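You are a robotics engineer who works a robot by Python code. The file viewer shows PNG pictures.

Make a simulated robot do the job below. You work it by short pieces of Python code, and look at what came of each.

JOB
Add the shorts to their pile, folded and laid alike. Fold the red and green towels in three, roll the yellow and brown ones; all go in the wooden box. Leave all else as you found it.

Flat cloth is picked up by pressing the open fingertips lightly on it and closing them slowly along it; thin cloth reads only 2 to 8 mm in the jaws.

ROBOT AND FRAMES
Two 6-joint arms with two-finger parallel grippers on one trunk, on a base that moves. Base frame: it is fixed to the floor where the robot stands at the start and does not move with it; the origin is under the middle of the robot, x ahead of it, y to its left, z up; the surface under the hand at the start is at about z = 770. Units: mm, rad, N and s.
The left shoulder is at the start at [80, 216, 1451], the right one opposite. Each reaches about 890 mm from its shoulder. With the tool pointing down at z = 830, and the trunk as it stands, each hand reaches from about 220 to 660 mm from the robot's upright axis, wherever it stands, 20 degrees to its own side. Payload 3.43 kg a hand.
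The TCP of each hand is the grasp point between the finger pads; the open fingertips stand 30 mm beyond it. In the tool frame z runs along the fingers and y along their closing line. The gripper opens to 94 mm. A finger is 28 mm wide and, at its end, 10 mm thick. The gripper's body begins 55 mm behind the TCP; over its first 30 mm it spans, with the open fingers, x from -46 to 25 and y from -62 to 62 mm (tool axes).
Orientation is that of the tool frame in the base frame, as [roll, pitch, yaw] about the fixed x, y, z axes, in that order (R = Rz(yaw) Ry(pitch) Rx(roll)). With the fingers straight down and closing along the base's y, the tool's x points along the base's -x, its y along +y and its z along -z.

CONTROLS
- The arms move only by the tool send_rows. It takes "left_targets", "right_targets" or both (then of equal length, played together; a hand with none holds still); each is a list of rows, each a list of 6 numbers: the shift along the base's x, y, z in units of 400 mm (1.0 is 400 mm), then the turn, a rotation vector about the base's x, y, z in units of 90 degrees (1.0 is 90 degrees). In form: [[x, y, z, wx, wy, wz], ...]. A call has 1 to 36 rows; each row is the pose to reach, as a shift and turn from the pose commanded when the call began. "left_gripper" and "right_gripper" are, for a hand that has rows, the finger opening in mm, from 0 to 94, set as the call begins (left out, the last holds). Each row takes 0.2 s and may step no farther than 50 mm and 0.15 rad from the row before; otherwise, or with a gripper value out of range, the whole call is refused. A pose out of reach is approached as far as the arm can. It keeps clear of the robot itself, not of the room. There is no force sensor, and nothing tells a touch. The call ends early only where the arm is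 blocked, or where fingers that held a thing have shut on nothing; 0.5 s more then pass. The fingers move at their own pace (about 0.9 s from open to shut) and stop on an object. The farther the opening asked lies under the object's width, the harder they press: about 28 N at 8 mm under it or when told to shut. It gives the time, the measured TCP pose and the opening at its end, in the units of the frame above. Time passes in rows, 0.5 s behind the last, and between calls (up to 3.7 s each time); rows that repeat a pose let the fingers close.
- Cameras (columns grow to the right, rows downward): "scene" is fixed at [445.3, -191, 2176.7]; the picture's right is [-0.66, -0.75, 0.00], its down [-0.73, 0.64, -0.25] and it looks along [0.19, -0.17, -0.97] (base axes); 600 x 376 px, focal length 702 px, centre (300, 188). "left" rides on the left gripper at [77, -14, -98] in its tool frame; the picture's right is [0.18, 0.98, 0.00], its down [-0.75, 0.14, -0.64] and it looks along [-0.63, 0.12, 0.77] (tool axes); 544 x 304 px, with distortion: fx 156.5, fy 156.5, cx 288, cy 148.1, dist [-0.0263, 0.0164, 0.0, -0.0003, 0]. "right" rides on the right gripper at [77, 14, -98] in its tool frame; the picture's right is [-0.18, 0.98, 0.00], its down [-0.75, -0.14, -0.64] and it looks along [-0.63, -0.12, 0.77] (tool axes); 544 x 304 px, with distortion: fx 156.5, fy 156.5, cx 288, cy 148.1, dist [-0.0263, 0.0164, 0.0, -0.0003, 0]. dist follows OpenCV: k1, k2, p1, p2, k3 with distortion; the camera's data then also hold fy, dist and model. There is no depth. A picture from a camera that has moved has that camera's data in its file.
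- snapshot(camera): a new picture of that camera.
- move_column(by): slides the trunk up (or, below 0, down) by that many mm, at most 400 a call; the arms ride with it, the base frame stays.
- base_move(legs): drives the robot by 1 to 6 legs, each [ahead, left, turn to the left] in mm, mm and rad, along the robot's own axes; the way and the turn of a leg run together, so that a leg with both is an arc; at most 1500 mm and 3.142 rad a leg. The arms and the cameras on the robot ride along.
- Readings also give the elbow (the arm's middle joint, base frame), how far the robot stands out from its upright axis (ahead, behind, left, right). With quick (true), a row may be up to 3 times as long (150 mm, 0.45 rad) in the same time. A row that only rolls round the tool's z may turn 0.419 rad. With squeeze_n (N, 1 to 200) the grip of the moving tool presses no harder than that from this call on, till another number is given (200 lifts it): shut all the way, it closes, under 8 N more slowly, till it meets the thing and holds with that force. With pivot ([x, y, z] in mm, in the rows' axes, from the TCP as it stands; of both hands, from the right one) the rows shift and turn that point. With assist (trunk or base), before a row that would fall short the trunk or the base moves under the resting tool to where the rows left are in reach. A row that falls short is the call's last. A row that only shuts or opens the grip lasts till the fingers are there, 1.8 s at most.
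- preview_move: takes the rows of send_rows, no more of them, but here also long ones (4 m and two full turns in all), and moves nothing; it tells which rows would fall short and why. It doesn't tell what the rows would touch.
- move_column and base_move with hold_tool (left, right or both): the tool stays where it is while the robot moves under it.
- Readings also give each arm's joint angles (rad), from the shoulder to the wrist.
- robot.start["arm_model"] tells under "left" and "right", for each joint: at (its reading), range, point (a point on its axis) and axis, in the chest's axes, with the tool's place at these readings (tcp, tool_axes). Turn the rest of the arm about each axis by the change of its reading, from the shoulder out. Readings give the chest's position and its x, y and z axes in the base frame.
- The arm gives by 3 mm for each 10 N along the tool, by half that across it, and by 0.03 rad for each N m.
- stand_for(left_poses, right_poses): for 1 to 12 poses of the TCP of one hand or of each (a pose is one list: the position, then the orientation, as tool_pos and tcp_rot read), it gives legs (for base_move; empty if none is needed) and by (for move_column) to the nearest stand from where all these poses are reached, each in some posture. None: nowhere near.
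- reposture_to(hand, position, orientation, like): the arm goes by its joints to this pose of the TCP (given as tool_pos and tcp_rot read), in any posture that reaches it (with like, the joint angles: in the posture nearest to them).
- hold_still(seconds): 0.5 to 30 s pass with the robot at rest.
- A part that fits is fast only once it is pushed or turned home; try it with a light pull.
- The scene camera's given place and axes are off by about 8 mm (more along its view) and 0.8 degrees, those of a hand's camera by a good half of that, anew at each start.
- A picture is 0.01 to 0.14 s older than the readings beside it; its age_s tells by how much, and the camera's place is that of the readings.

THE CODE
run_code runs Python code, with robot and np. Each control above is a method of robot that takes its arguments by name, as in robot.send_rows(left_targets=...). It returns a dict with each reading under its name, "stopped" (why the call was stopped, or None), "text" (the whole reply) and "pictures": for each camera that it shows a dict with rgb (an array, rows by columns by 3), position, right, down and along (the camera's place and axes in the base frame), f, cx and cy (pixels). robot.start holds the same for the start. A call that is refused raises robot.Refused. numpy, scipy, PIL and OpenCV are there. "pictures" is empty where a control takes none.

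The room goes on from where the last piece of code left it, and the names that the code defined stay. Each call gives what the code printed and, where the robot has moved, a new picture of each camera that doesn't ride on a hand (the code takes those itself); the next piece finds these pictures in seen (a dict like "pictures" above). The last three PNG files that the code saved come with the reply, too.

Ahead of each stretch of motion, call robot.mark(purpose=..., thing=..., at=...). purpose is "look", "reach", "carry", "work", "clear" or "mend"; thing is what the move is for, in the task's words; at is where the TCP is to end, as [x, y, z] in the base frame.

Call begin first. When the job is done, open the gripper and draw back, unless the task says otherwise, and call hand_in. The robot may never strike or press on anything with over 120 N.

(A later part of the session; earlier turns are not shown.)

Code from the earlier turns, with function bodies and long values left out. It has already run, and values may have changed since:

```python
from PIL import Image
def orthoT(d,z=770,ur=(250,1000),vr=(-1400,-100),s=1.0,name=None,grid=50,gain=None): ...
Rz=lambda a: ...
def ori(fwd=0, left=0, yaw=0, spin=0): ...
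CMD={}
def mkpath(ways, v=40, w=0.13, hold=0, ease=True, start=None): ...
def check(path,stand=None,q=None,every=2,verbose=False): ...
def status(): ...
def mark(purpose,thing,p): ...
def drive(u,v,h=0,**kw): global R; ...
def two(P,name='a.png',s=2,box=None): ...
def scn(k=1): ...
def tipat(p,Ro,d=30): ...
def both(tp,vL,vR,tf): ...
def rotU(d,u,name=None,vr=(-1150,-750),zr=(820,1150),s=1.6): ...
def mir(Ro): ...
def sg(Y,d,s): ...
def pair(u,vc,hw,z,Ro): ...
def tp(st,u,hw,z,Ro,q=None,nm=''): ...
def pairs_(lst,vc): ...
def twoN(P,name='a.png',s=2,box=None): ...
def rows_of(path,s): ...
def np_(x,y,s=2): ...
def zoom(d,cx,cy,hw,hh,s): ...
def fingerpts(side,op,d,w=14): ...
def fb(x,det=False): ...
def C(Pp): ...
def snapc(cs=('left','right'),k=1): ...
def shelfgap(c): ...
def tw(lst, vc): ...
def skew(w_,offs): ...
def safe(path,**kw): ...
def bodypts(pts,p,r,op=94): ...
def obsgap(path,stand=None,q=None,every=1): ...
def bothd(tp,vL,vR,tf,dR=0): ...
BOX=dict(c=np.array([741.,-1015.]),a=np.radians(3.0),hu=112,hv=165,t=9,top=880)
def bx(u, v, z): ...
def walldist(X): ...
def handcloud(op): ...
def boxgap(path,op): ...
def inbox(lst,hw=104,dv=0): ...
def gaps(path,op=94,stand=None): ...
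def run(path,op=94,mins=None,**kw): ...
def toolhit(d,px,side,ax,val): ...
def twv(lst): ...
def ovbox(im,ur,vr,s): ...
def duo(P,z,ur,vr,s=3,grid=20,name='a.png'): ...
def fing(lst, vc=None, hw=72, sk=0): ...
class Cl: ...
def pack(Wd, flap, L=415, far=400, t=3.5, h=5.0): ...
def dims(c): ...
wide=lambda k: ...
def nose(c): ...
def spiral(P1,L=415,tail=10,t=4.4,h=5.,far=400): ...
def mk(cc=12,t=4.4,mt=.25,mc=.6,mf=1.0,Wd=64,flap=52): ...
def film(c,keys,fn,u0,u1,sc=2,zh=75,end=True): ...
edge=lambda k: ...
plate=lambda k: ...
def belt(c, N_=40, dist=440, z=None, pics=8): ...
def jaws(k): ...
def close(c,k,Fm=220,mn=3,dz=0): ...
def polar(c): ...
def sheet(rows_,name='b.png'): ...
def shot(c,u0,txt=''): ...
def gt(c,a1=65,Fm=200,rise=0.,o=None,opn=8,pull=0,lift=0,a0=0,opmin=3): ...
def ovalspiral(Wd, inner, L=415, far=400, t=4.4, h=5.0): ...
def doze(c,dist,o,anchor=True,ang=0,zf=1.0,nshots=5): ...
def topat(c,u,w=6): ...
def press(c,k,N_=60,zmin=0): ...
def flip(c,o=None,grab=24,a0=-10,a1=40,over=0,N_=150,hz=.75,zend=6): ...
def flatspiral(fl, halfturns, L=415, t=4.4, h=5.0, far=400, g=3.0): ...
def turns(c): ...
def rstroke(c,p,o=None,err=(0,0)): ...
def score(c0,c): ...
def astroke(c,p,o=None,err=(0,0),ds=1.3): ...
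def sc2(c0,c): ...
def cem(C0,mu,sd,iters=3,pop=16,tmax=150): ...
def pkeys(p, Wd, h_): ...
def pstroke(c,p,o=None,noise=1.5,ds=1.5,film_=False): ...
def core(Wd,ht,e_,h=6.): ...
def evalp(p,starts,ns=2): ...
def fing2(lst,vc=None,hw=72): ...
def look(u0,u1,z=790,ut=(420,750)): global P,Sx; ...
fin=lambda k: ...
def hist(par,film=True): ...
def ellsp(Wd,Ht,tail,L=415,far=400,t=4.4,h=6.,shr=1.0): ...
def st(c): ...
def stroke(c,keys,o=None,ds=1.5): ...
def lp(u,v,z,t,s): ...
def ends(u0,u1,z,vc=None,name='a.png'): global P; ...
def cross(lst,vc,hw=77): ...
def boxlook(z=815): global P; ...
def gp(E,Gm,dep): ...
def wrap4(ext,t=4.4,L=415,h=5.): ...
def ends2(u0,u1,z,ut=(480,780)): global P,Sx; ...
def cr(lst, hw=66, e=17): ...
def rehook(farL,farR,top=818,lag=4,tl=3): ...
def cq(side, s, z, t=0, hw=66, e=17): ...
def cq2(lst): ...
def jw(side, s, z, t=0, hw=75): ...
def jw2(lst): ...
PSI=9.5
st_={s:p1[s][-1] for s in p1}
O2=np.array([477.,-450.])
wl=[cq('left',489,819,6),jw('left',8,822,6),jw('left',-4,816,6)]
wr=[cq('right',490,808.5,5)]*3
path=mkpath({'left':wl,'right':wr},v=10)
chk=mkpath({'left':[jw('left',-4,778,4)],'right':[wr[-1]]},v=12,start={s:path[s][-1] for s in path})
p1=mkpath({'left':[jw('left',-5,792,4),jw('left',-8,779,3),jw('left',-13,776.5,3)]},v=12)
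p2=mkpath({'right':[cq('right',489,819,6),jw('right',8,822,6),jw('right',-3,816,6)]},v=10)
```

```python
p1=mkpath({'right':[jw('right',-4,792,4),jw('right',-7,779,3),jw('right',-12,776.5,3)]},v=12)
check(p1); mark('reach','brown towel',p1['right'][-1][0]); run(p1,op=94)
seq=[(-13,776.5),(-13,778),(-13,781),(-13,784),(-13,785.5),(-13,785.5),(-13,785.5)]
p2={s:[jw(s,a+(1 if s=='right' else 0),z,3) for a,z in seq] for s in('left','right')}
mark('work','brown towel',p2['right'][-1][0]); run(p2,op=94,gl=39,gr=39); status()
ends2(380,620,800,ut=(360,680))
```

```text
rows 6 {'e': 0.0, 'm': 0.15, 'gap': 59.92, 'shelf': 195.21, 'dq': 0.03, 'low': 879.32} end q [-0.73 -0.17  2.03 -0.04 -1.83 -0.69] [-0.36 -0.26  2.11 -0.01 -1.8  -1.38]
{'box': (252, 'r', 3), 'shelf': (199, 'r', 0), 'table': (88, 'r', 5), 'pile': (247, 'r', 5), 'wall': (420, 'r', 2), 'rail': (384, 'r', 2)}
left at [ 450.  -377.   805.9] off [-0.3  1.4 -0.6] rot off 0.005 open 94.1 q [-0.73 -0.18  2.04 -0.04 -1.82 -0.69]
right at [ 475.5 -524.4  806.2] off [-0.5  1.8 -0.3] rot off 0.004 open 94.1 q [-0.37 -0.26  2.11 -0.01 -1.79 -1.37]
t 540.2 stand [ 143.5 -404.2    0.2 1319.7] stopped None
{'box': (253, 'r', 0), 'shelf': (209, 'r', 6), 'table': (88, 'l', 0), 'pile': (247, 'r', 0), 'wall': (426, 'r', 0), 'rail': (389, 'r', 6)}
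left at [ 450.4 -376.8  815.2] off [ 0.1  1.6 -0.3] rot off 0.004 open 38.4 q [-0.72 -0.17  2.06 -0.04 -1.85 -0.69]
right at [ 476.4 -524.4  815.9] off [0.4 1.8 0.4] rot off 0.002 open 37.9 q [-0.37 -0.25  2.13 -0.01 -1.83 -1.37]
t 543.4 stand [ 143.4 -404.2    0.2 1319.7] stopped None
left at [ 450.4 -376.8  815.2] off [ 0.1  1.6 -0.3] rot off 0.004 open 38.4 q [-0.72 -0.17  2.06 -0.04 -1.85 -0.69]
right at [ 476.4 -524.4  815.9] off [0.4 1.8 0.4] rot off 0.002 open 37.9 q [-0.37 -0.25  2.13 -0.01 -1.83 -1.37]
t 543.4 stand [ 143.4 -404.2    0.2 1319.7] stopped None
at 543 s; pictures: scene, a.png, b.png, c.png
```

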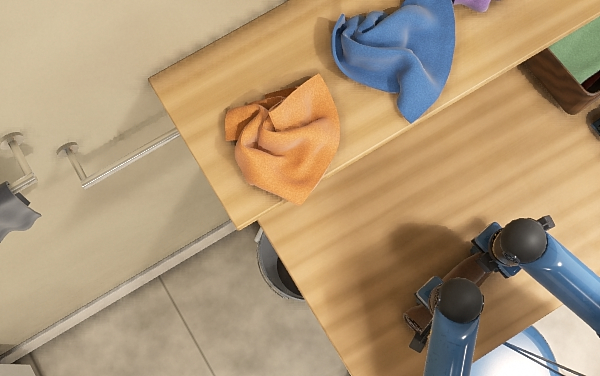

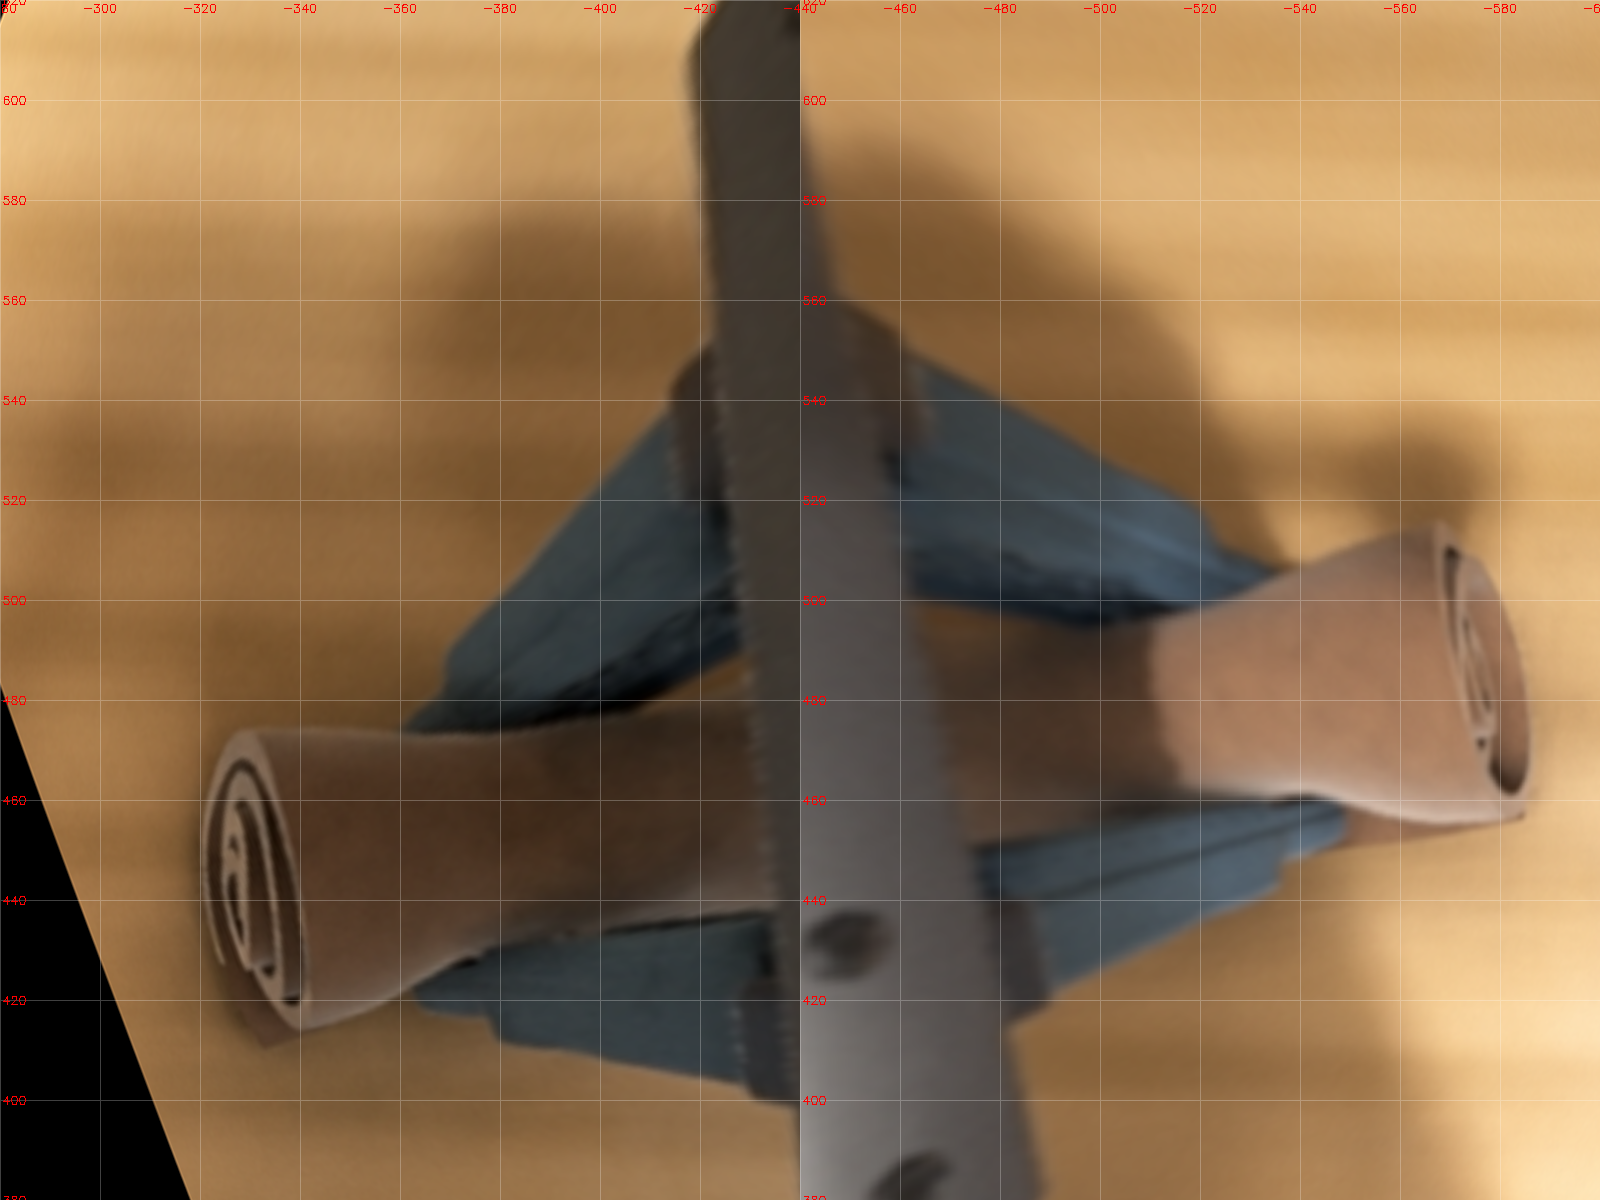

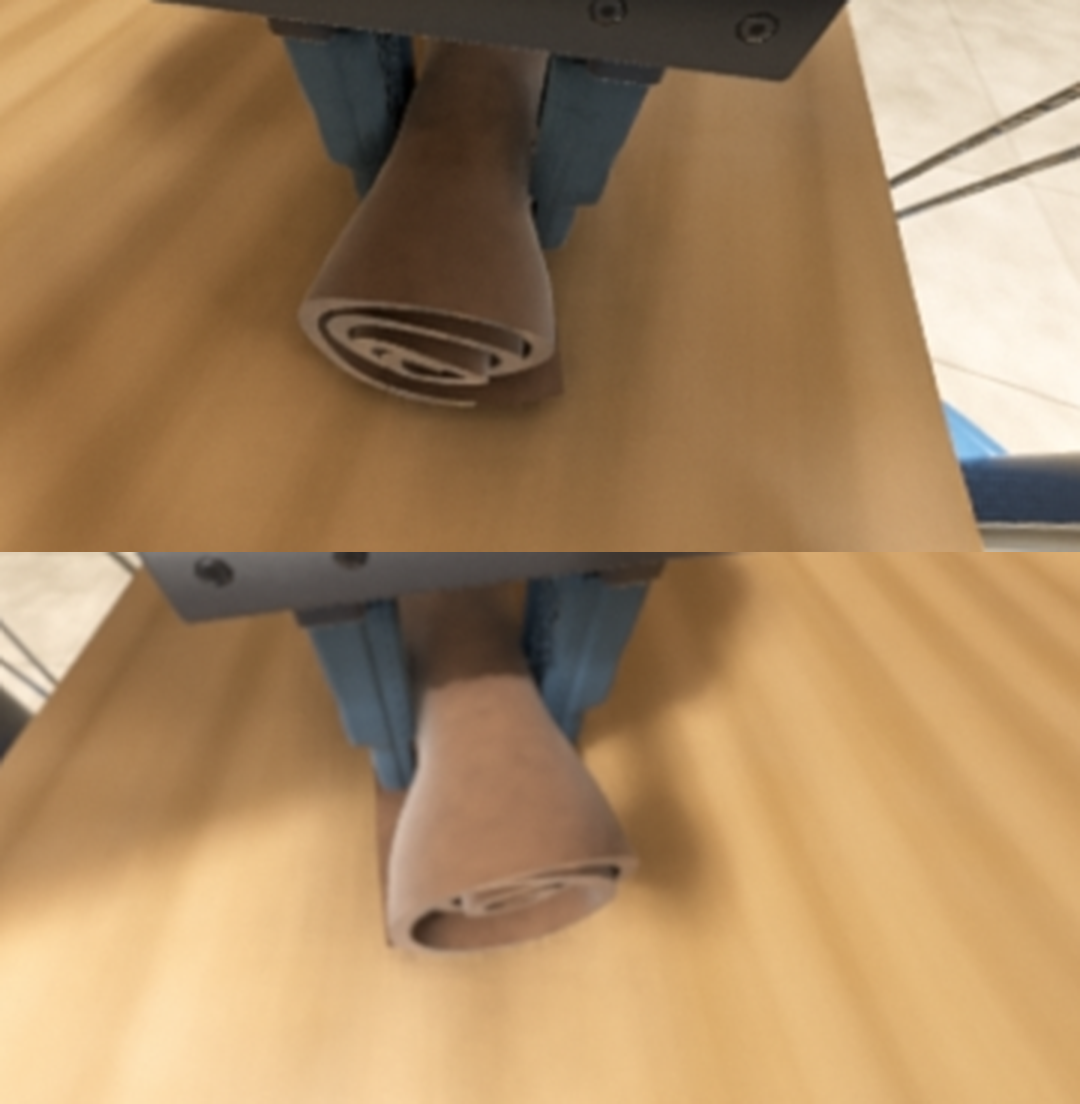

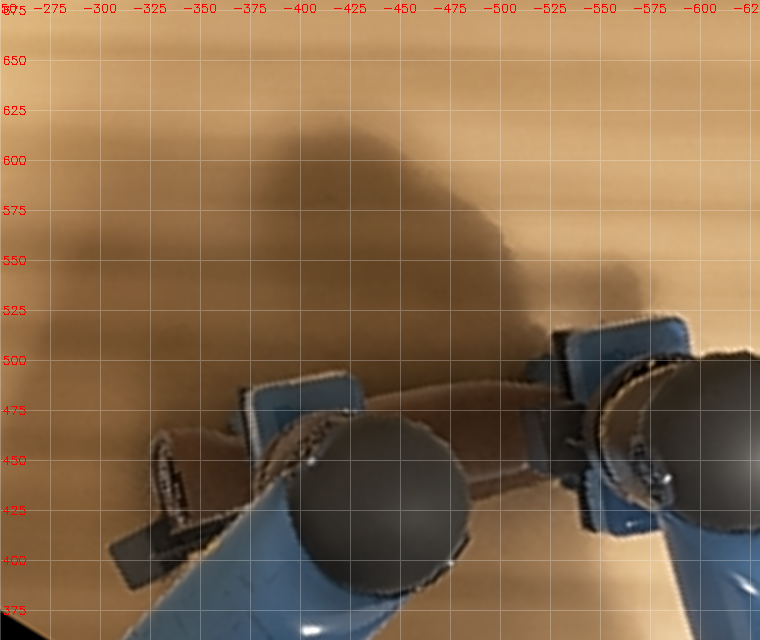

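```python
def rp(side,u,v,z,t,yaw,hw=75):
    sg_=1 if side=='left' else -1; o_=Rz(yaw)@ori(fwd=t,spin=-90*sg_)
    p=np.array([u,v,0.])+Rz(yaw)@np.array([0,sg_*hw,z]); return (tipat(p,o_),o_)
def rp2(lst,hw=75): return {s:[rp(s,*x,hw=hw) for x in lst] for s in('left','right')}
c0=np.r_[O2,0]+Rz(PSI)@np.array([-12.5,0,0]); print(c0)
path=mkpath(rp2([(c0[0]+1,c0[1],790,4,9.5),(c0[0]+10,c0[1]+2,808,8,9),(c0[0]+35,c0[1]+10,840,14,7)]),v=12)
check(path); mark('carry','brown towel',bx(0,-80,850)); run(path,op=36,gl=35,gr=35); status()
P=snapc(k=4); two(P,'b.png',3,box=(100,120,460,304))
```

```text
[ 464.67142998 -452.06309507    0.        ]
rows 7 {'e': 0.0, 'm': 0.13, 'gap': 59.85, 'shelf': 197.18, 'dq': 0.03, 'low': 894.28} end q [-0.73 -0.15  2.19 -0.19 -1.88 -0.8 ] [-0.39 -0.25  2.28 -0.07 -1.8  -1.32]
{'box': (256, 'r', 0), 'shelf': (201, 'r', 6), 'table': (102, 'r', 0), 'pile': (251, 'r', 0), 'wall': (417, 'r', 6), 'rail': (373, 'r', 6)}
left at [ 482.9 -367.3  869.2] off [-0.4  1.2  0.1] rot off 0.004 open 34.7 q [-0.72 -0.15  2.2  -0.19 -1.88 -0.8 ]
right at [ 501.9 -515.9  869.6] off [0.3 1.5 0.5] rot off 0.004 open 35.4 q [-0.4  -0.25  2.28 -0.07 -1.8  -1.32]
t 545.3 stand [ 143.4 -404.2    0.2 1319.7] stopped None
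left at [ 482.9 -367.3  869.2] off [-0.4  1.2  0.1] rot off 0.004 open 34.7 q [-0.72 -0.15  2.2  -0.19 -1.88 -0.8 ]
right at [ 501.9 -515.9  869.6] off [0.3 1.5 0.5] rot off 0.004 open 35.4 q [-0.4  -0.25  2.28 -0.07 -1.8  -1.32]
t 545.3 stand [ 143.4 -404.2    0.2 1319.7] stopped None
at 545 s; pictures: scene, b.png
```

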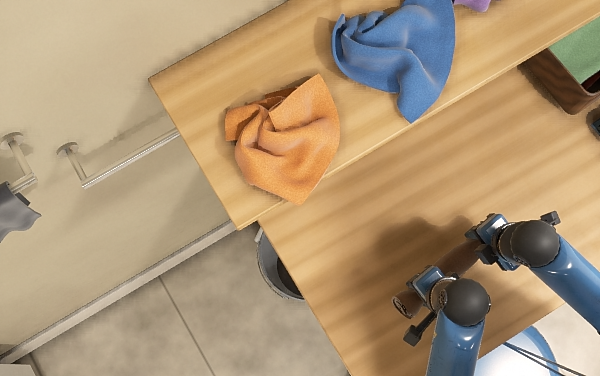

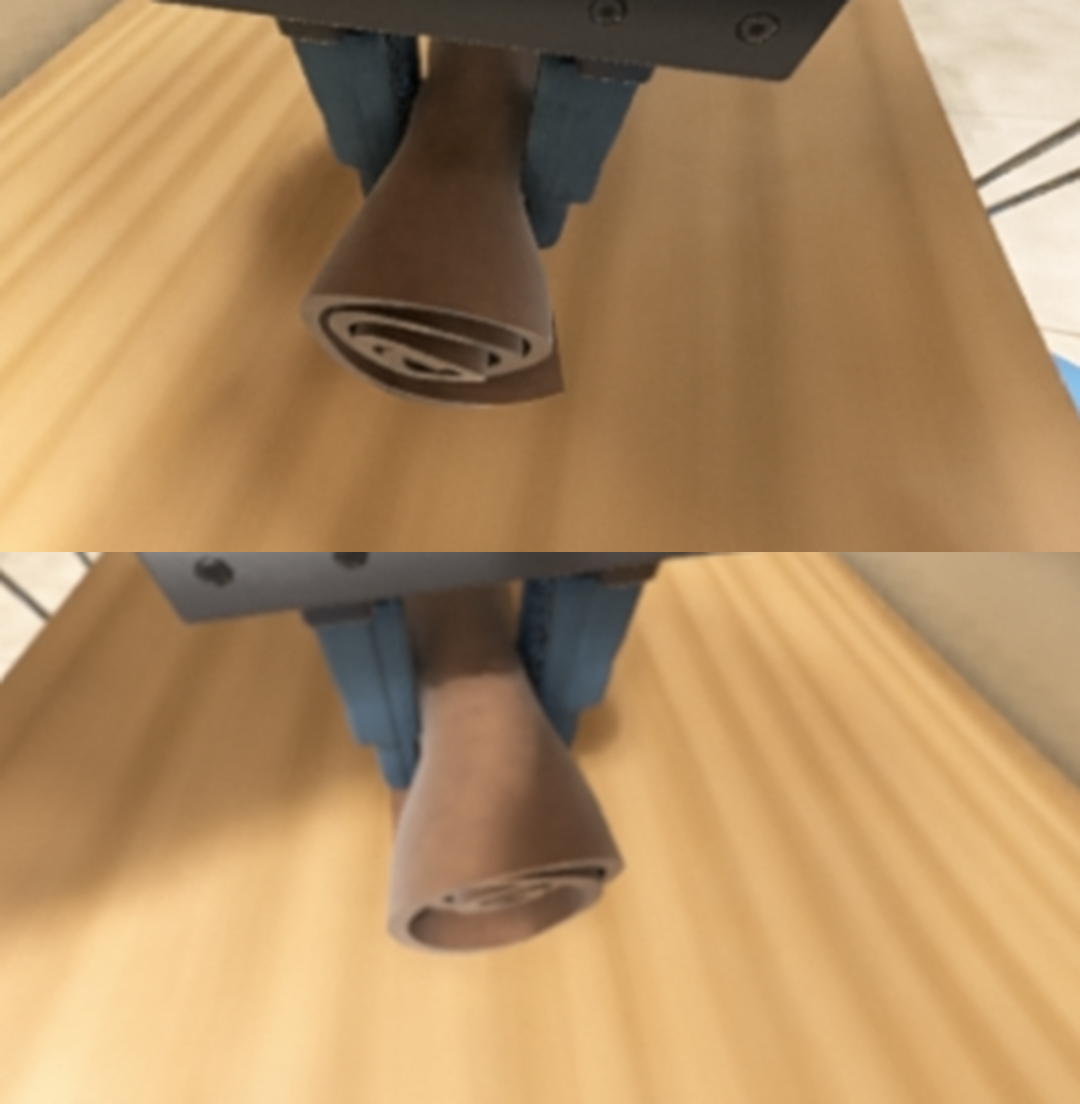

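```python
path=mkpath(rp2([(555,-422,897,22,4),(612,-404,955,27,2)]),v=28)
check(path); mark('carry','brown towel',bx(0,-80,850)); run(path,op=36)
r=drive(100,-1018,0); print(r['text'][:200])
P=snapc(k=4); two(P,'b.png',2); print(BOX)
```

```text
rows 8 {'e': 0.0, 'm': 0.06, 'gap': 59.9, 'shelf': 78.28, 'dq': 0.07, 'low': 900.63} end q [-0.48  0.09  2.29 -0.24 -1.94 -1.2 ] [-0.45  0.09  2.29 -0.2  -1.93 -1.27]
{'box': (275, 'r', 0), 'shelf': (92, 'r', 7), 'table': (145, 'l', 0), 'pile': (282, 'r', 0), 'wall': (328, 'r', 7), 'rail': (264, 'r', 7)}
left at [ 595.2 -327.9  981.6] off [-0.6  1.7 -0.1] rot off 0.005 open 34.6 q [-0.47  0.08  2.29 -0.24 -1.95 -1.2 ]
right at [ 601.4 -477.6  981.6] off [ 0.4  1.8 -0.1] rot off 0.008 open 35.2 q [-0.45  0.09  2.28 -0.2  -1.94 -1.27]
t 547.6 stand [ 143.4 -404.3    0.2 1319.7] stopped None
left at [ 552.6 -936.8  981. ] off [0. 0. 0.] rot off 0.000 open 34.6 q [-0.47  0.08  2.29 -0.24 -1.94 -1.2 ]
right at [  558.3 -1086.5   981.9] off [0. 0. 0.] rot off 0.000 open 35.2 q [-0.45  0.09  2.28 -0.2  -1.94 -1.27]
t 551.7 stand [  100.6 -1012.3     0.1  1319.7] stopped None
clock: 551.7
left_tool_pos: [390.4, -1015.2, 981.0]
left_tcp_rot: [2.672, 0.002, 1.438]
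left_opening: 34.6
left_joint angles: [-0.473, 0.082, 0.0, 2.29, -0.236, -1.944, -1.201]
left_elbow: [99.0, -856
{'c': array([  741., -1015.]), 'a': np.float64(0.05235987755982989), 'hu': 112, 'hv': 165, 't': 9, 'top': 880}
at 552 s; pictures: scene, b.png
```

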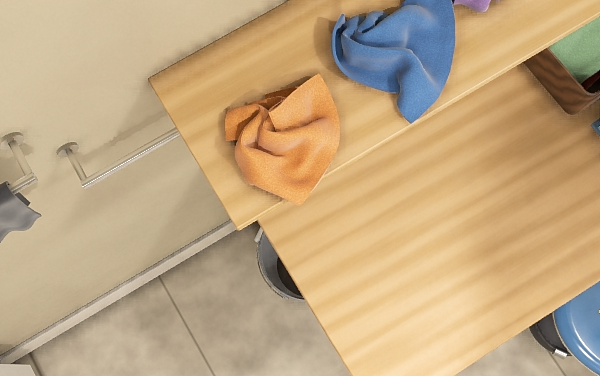

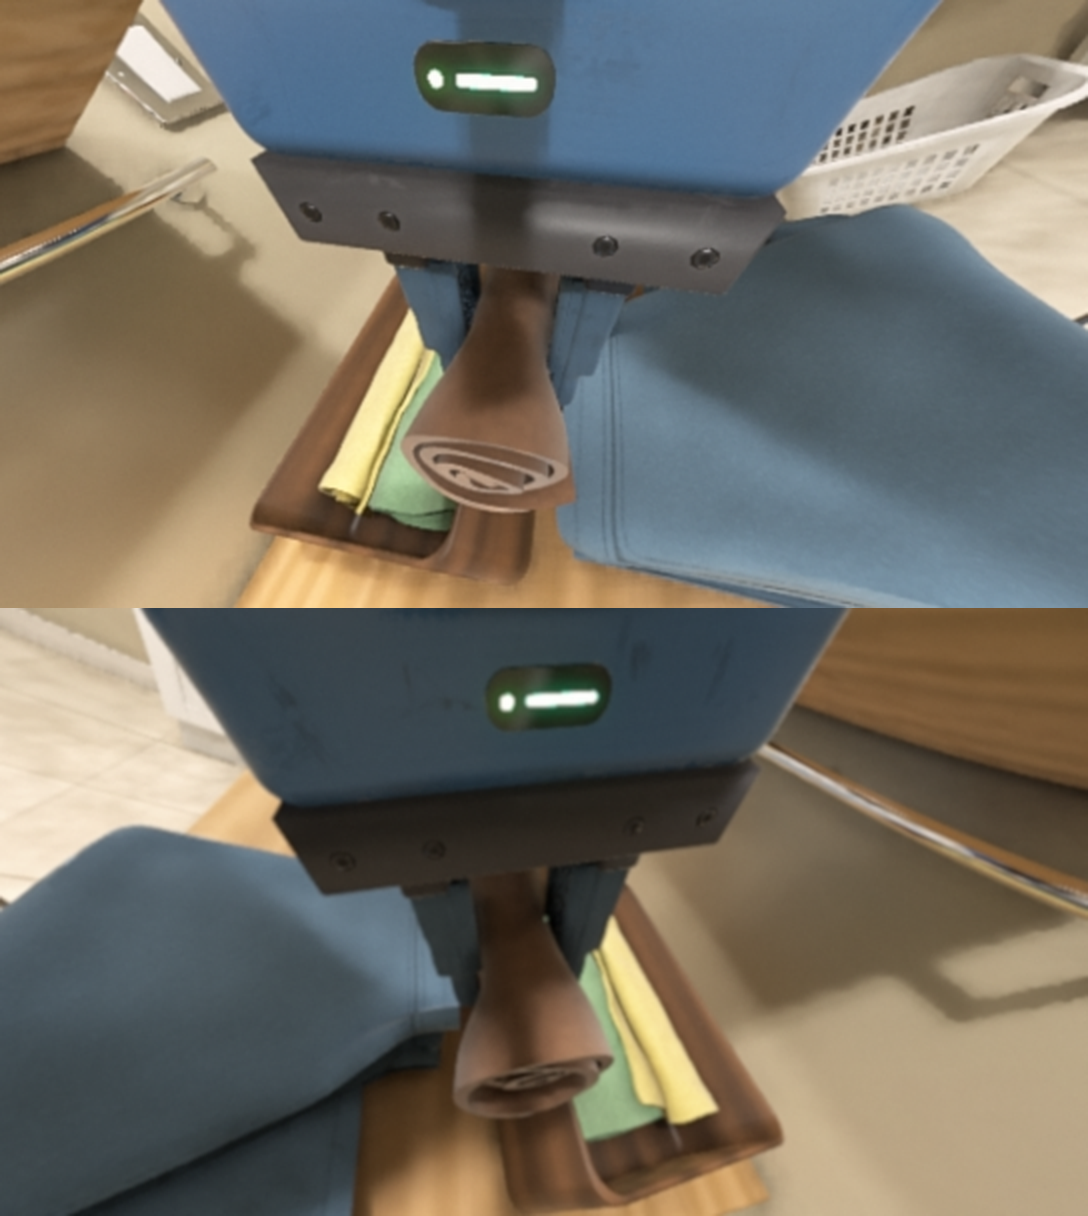

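```python
a_=orthoT(P['left'],z=880,ur=(600,900),vr=(-1020,-820),s=3.5,grid=20);b_=orthoT(P['right'],z=880,ur=(600,900),vr=(-1220,-1020),s=3.5,grid=20)
Image.fromarray(np.hstack([a_,b_])).save('a.png')
print([bx(u,v,880).round() for u in(-112,112) for v in(165,-165)])
for lst in ([(-105,955,28),(-48,925,28),(-12,875,24),(2,842,21)],):
    path=mkpath(inbox(lst,75,-2),v=22); check(path); print(gaps(path,36))
for u,z,t in [(8,822,20),(8,822,17),(8,822,23),(-4,822,18)]:
    w_=inbox([(u,z,t)],75,-2); print(u,z,t,gaps(w_,62)); check(mkpath(w_,v=30,start={s:path[s][-1] for s in path}))
```

```text
[array([ 621., -856.,  880.]), array([  638., -1186.,   880.]), array([ 844., -844.,  880.]), array([  861., -1174.,   880.])]
rows 13 {'e': 0.0, 'm': 0.07, 'gap': 59.93, 'shelf': 28.04, 'dq': 0.09, 'low': 908.54} end q [-0.31  0.43  1.44 -0.13 -1.52 -1.23] [-0.26  0.43  1.43 -0.08 -1.5  -1.37]
{'box': (25, 'l', 12), 'shelf': (29, 'r', 9), 'table': (129, 'l', 12), 'pile': (75, 'l', 12), 'wall': (192, 'r', 12), 'rail': (174, 'r', 10)}
8 822 20 {'box': (24, 'r', 0), 'shelf': (60, 'r', 0), 'table': (111, 'r', 0), 'pile': (65, 'l', 0), 'wall': (176, 'r', 0), 'rail': (180, 'r', 0)}
rows 1 {'e': 0.0, 'm': 0.54, 'gap': 59.93, 'shelf': 57.59, 'dq': 0.47, 'low': 917.28} end q [-0.3   0.45  1.35 -0.12 -1.46 -1.23] [-0.26  0.45  1.34 -0.07 -1.45 -1.36]
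8 822 17 {'box': (27, 'l', 0), 'shelf': (55, 'r', 0), 'table': (115, 'l', 0), 'pile': (71, 'l', 0), 'wall': (175, 'r', 0), 'rail': (169, 'r', 0)}
rows 1 {'e': 0.0, 'm': 0.5, 'gap': 59.93, 'shelf': 53.27, 'dq': 0.5, 'low': 919.41} end q [-0.29  0.48  1.3  -0.1  -1.5  -1.23] [-0.26  0.49  1.29 -0.06 -1.49 -1.37]
8 822 23 {'box': (18, 'r', 0), 'shelf': (66, 'r', 0), 'table': (106, 'l', 0), 'pile': (60, 'l', 0), 'wall': (177, 'r', 0), 'rail': (188, 'r', 0)}
rows 1 {'e': 0.0, 'm': 0.59, 'gap': 59.92, 'shelf': 63.66, 'dq': 0.45, 'low': 914.82} end q [-0.31  0.41  1.39 -0.14 -1.42 -1.22] [-0.27  0.42  1.38 -0.08 -1.4  -1.36]
-4 822 18 {'box': (14, 'l', 0), 'shelf': (58, 'r', 0), 'table': (114, 'r', 0), 'pile': (61, 'l', 0), 'wall': (187, 'r', 0), 'rail': (184, 'r', 0)}
rows 1 {'e': 0.0, 'm': 0.49, 'gap': 59.93, 'shelf': 55.41, 'dq': 0.46, 'low': 918.74} end q [-0.3   0.43  1.37 -0.11 -1.51 -1.23] [-0.26  0.44  1.37 -0.07 -1.5  -1.36]
at 552 s; pictures: a.png
```

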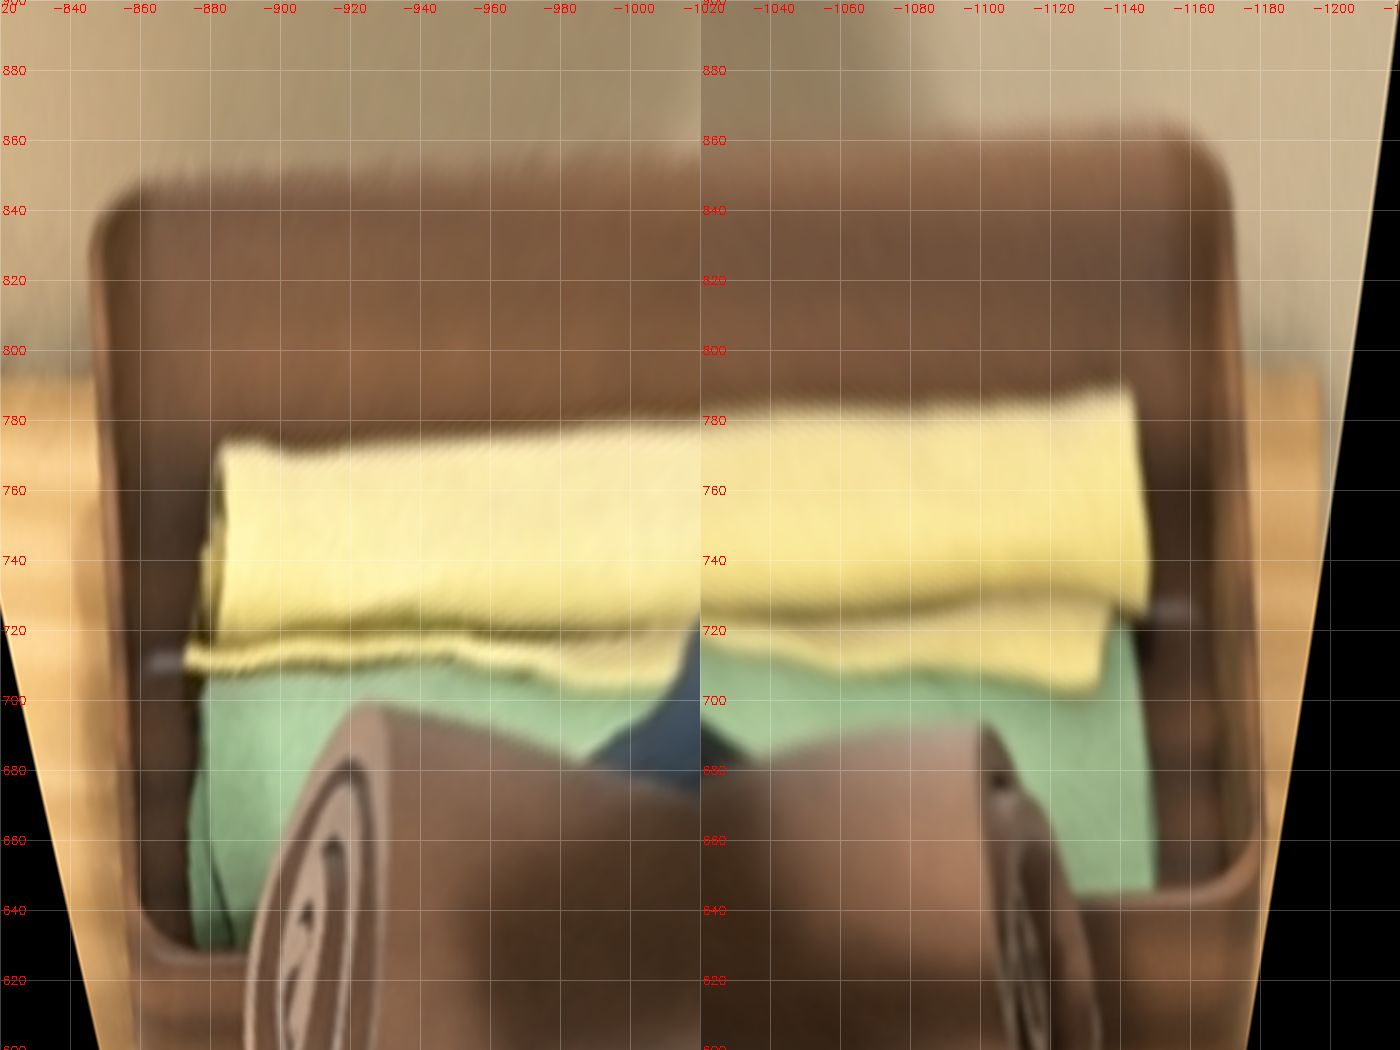

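```python
path=mkpath(inbox([(-105,955,28),(-48,925,28),(-12,877,24),(1,844,21)],75,0),v=22); check(path)
mark('carry','brown towel',bx(-2,-75,850)); run(path,op=36); status()
boxlook(825)
```

```text
rows 12 {'e': 0.0, 'm': 0.08, 'gap': 59.93, 'shelf': 24.08, 'dq': 0.09, 'low': 908.67} end q [-0.3   0.42  1.45 -0.13 -1.53 -1.23] [-0.27  0.43  1.44 -0.08 -1.51 -1.36]
{'box': (26, 'l', 11), 'shelf': (28, 'r', 8), 'table': (131, 'l', 11), 'pile': (77, 'l', 11), 'wall': (193, 'r', 11), 'rail': (173, 'r', 9)}
left at [ 726.9 -941.3  871.8] off [-0.4 -0.7 -0.2] rot off 0.003 open 34.6 q [-0.3   0.42  1.45 -0.13 -1.53 -1.23]
right at [  735.3 -1091.2   871.5] off [ 0.1 -0.8 -0.5] rot off 0.003 open 35.2 q [-0.27  0.43  1.44 -0.08 -1.5  -1.36]
t 554.5 stand [  100.4 -1013.7     0.1  1319.7] stopped None
left at [ 726.9 -941.3  871.8] off [-0.4 -0.7 -0.2] rot off 0.003 open 34.6 q [-0.3   0.42  1.45 -0.13 -1.53 -1.23]
right at [  735.3 -1091.2   871.5] off [ 0.1 -0.8 -0.5] rot off 0.003 open 35.2 q [-0.27  0.43  1.44 -0.08 -1.5  -1.36]
t 554.5 stand [  100.4 -1013.7     0.1  1319.7] stopped None
at 555 s; pictures: scene, b.png, a.png
```

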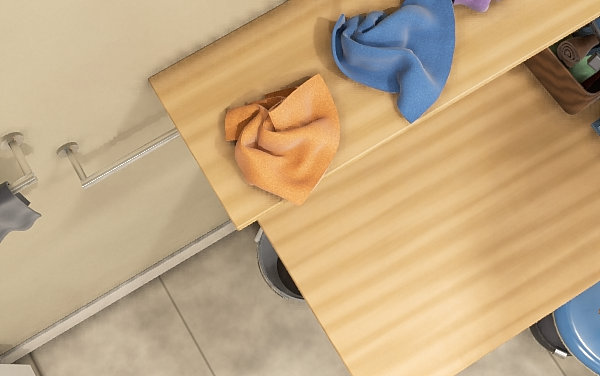

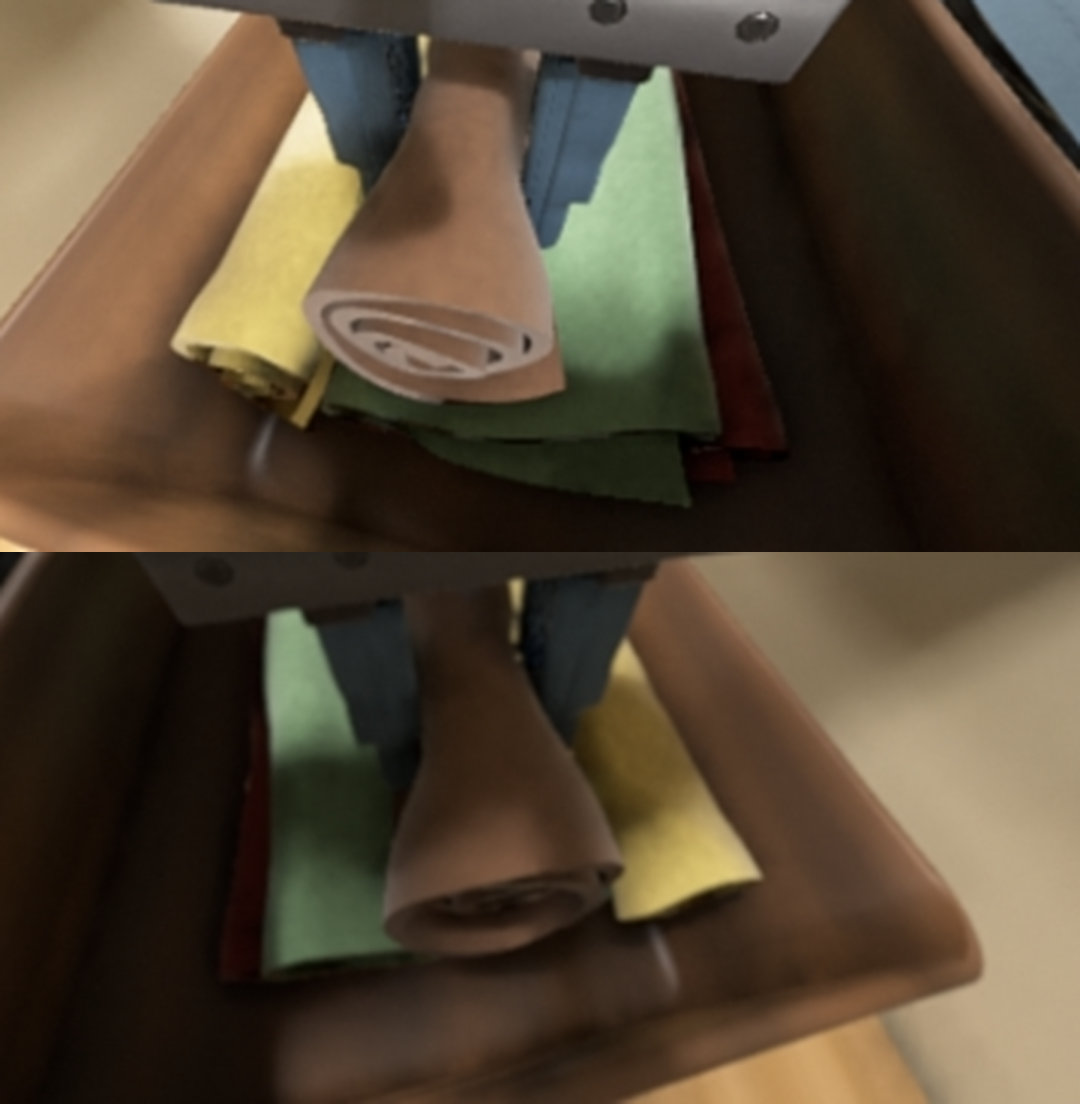

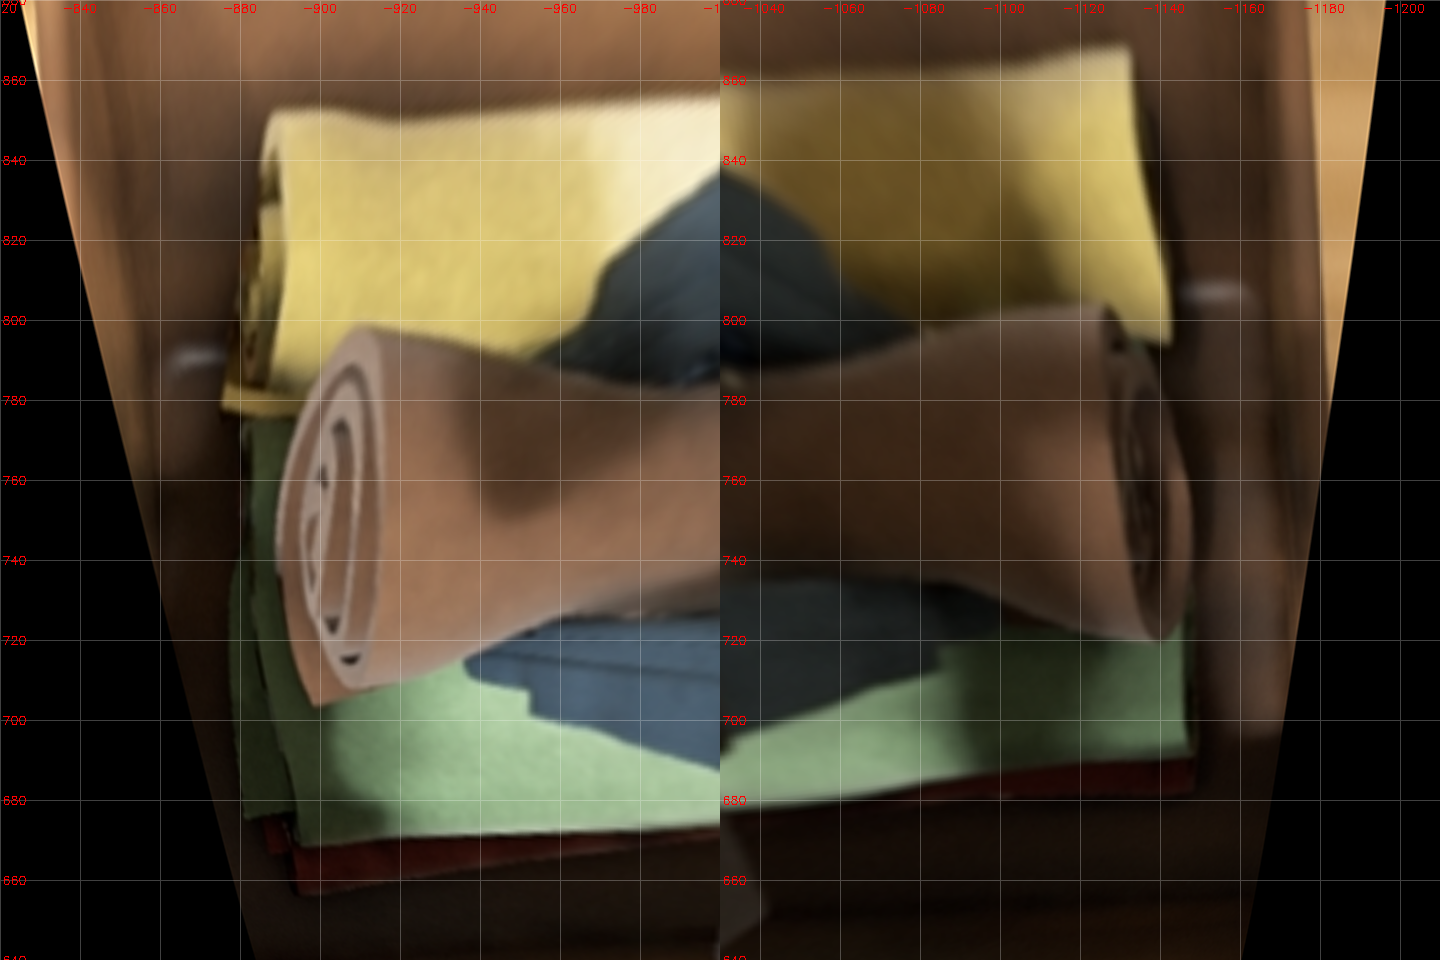

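```python
path=mkpath(inbox([(7,831,20.5),(11,822,20)],75,1),v=7); check(path)
mark('carry','brown towel',path['right'][-1][0]); run(path,op=36); status()
boxlook(825)
```

```text
rows 5 {'e': 0.0, 'm': 0.49, 'gap': 59.93, 'shelf': 41.64, 'dq': 0.03, 'low': 917.28} end q [-0.29  0.45  1.34 -0.12 -1.46 -1.24] [-0.27  0.46  1.32 -0.07 -1.44 -1.36]
{'box': (24, 'r', 1), 'shelf': (44, 'r', 0), 'table': (111, 'r', 4), 'pile': (67, 'l', 4), 'wall': (182, 'r', 4), 'rail': (177, 'r', 0)}
left at [ 737.4 -940.8  850.2] off [-0.4 -1.7  0. ] rot off 0.004 open 34.6 q [-0.3   0.45  1.34 -0.12 -1.46 -1.23]
right at [  745.5 -1090.4   849.7] off [-0.1 -1.6 -0.5] rot off 0.007 open 35.2 q [-0.26  0.46  1.32 -0.07 -1.44 -1.36]
t 556.0 stand [  100.4 -1013.8     0.1  1319.7] stopped None
left at [ 737.4 -940.8  850.2] off [-0.4 -1.7  0. ] rot off 0.004 open 34.6 q [-0.3   0.45  1.34 -0.12 -1.46 -1.23]
right at [  745.5 -1090.4   849.7] off [-0.1 -1.6 -0.5] rot off 0.007 open 35.2 q [-0.26  0.46  1.32 -0.07 -1.44 -1.36]
t 556.0 stand [  100.4 -1013.8     0.1  1319.7] stopped None
at 556 s; pictures: scene, b.png, a.png
```

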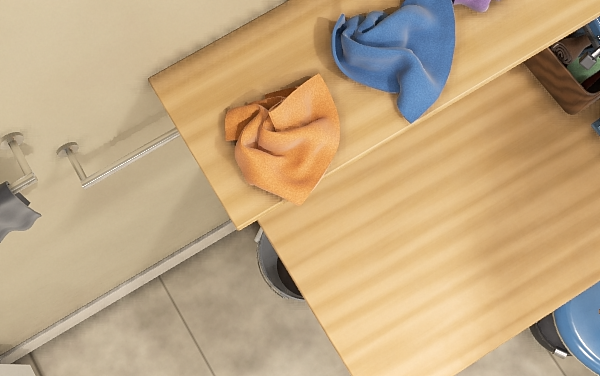

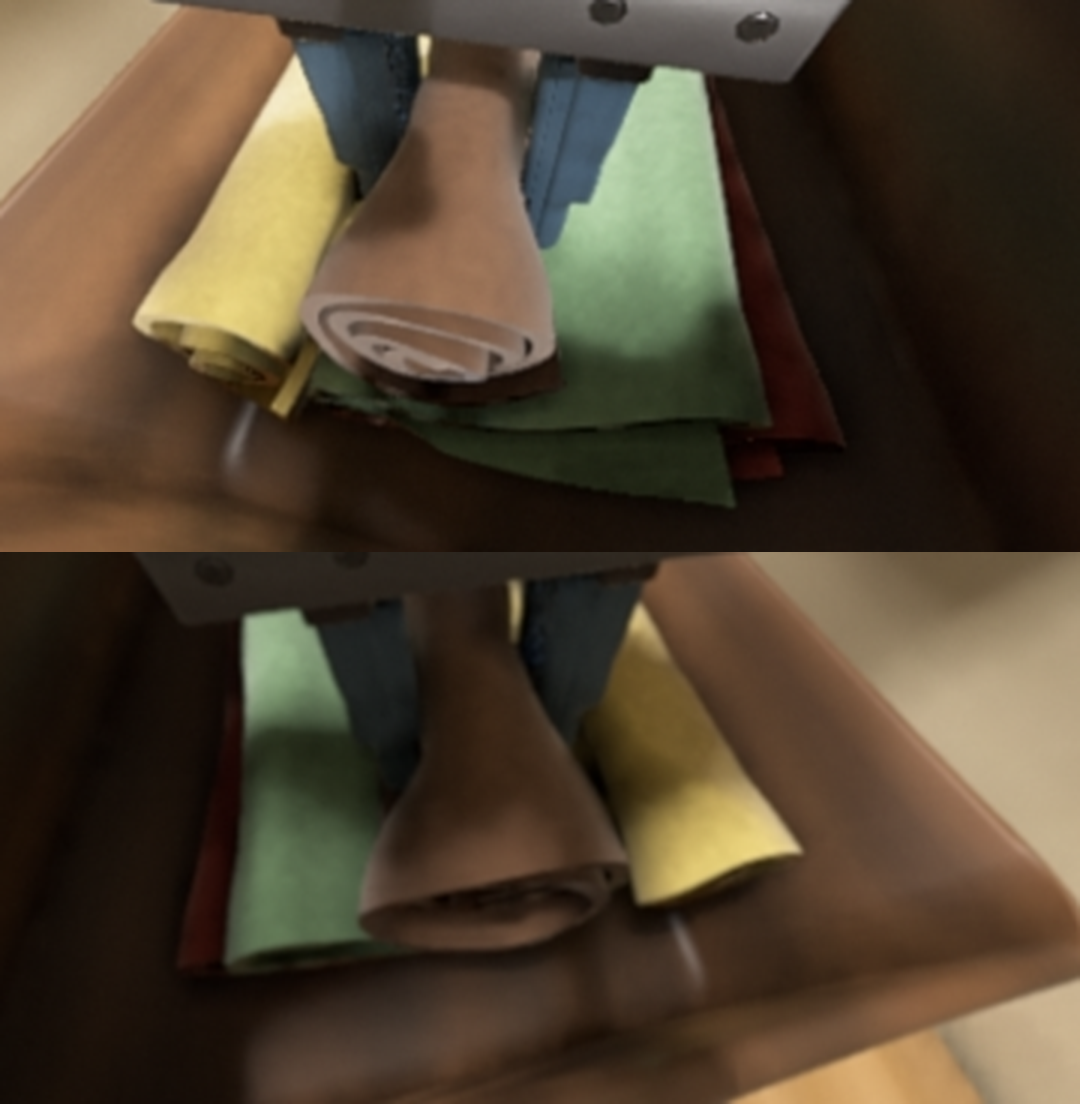

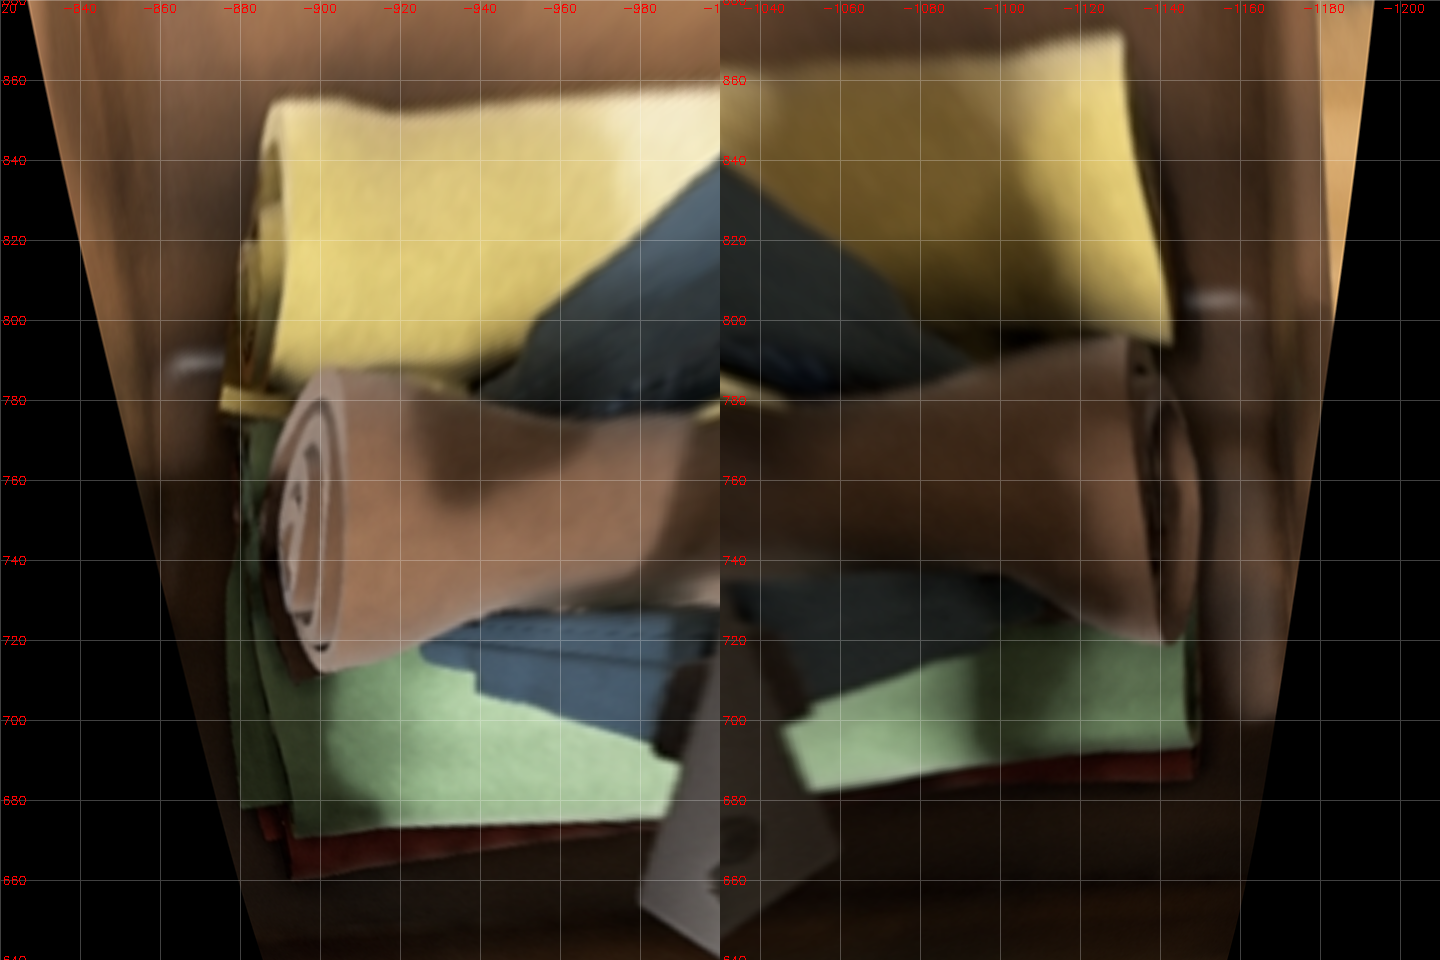

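```python
p1=inbox([(7.5,823.5,20),(4,825.5,20),(3,827,20),(2.5,829,20)],75,1)
p2=mkpath(inbox([(-1,846,20),(-8,868,22)],75,1),v=9,start={s:p1[s][-1] for s in p1})
path={s:list(p1[s])+p2[s] for s in p1}; check(path)
mark('clear','brown towel',path['right'][-1][0]); run(path,op=68,gl=67,gr=67); status()
boxlook(825)
```

```text
rows 10 {'e': 0.0, 'm': 0.41, 'gap': 59.93, 'shelf': 22.71, 'dq': 0.03, 'low': 918.78} end q [-0.31  0.4   1.55 -0.13 -1.59 -1.24] [-0.28  0.41  1.54 -0.08 -1.58 -1.36]
{'box': (20, 'r', 3), 'shelf': (26, 'r', 9), 'table': (112, 'l', 0), 'pile': (65, 'l', 1), 'wall': (174, 'r', 0), 'rail': (171, 'r', 9)}
left at [ 717.6 -941.3  895.7] off [-0.2 -1.2 -0.1] rot off 0.001 open 66.6 q [-0.31  0.4   1.56 -0.13 -1.6  -1.24]
right at [  725.1 -1091.    895.4] off [-0.6 -1.1 -0.4] rot off 0.006 open 67.2 q [-0.28  0.41  1.54 -0.08 -1.58 -1.36]
t 559.2 stand [  100.3 -1013.8     0.1  1319.7] stopped None
left at [ 717.6 -941.3  895.7] off [-0.2 -1.2 -0.1] rot off 0.001 open 66.6 q [-0.31  0.4   1.56 -0.13 -1.6  -1.24]
right at [  725.1 -1091.    895.4] off [-0.6 -1.1 -0.4] rot off 0.006 open 67.2 q [-0.28  0.41  1.54 -0.08 -1.58 -1.36]
t 559.2 stand [  100.3 -1013.8     0.1  1319.7] stopped None
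at 559 s; pictures: scene, b.png, a.png
```

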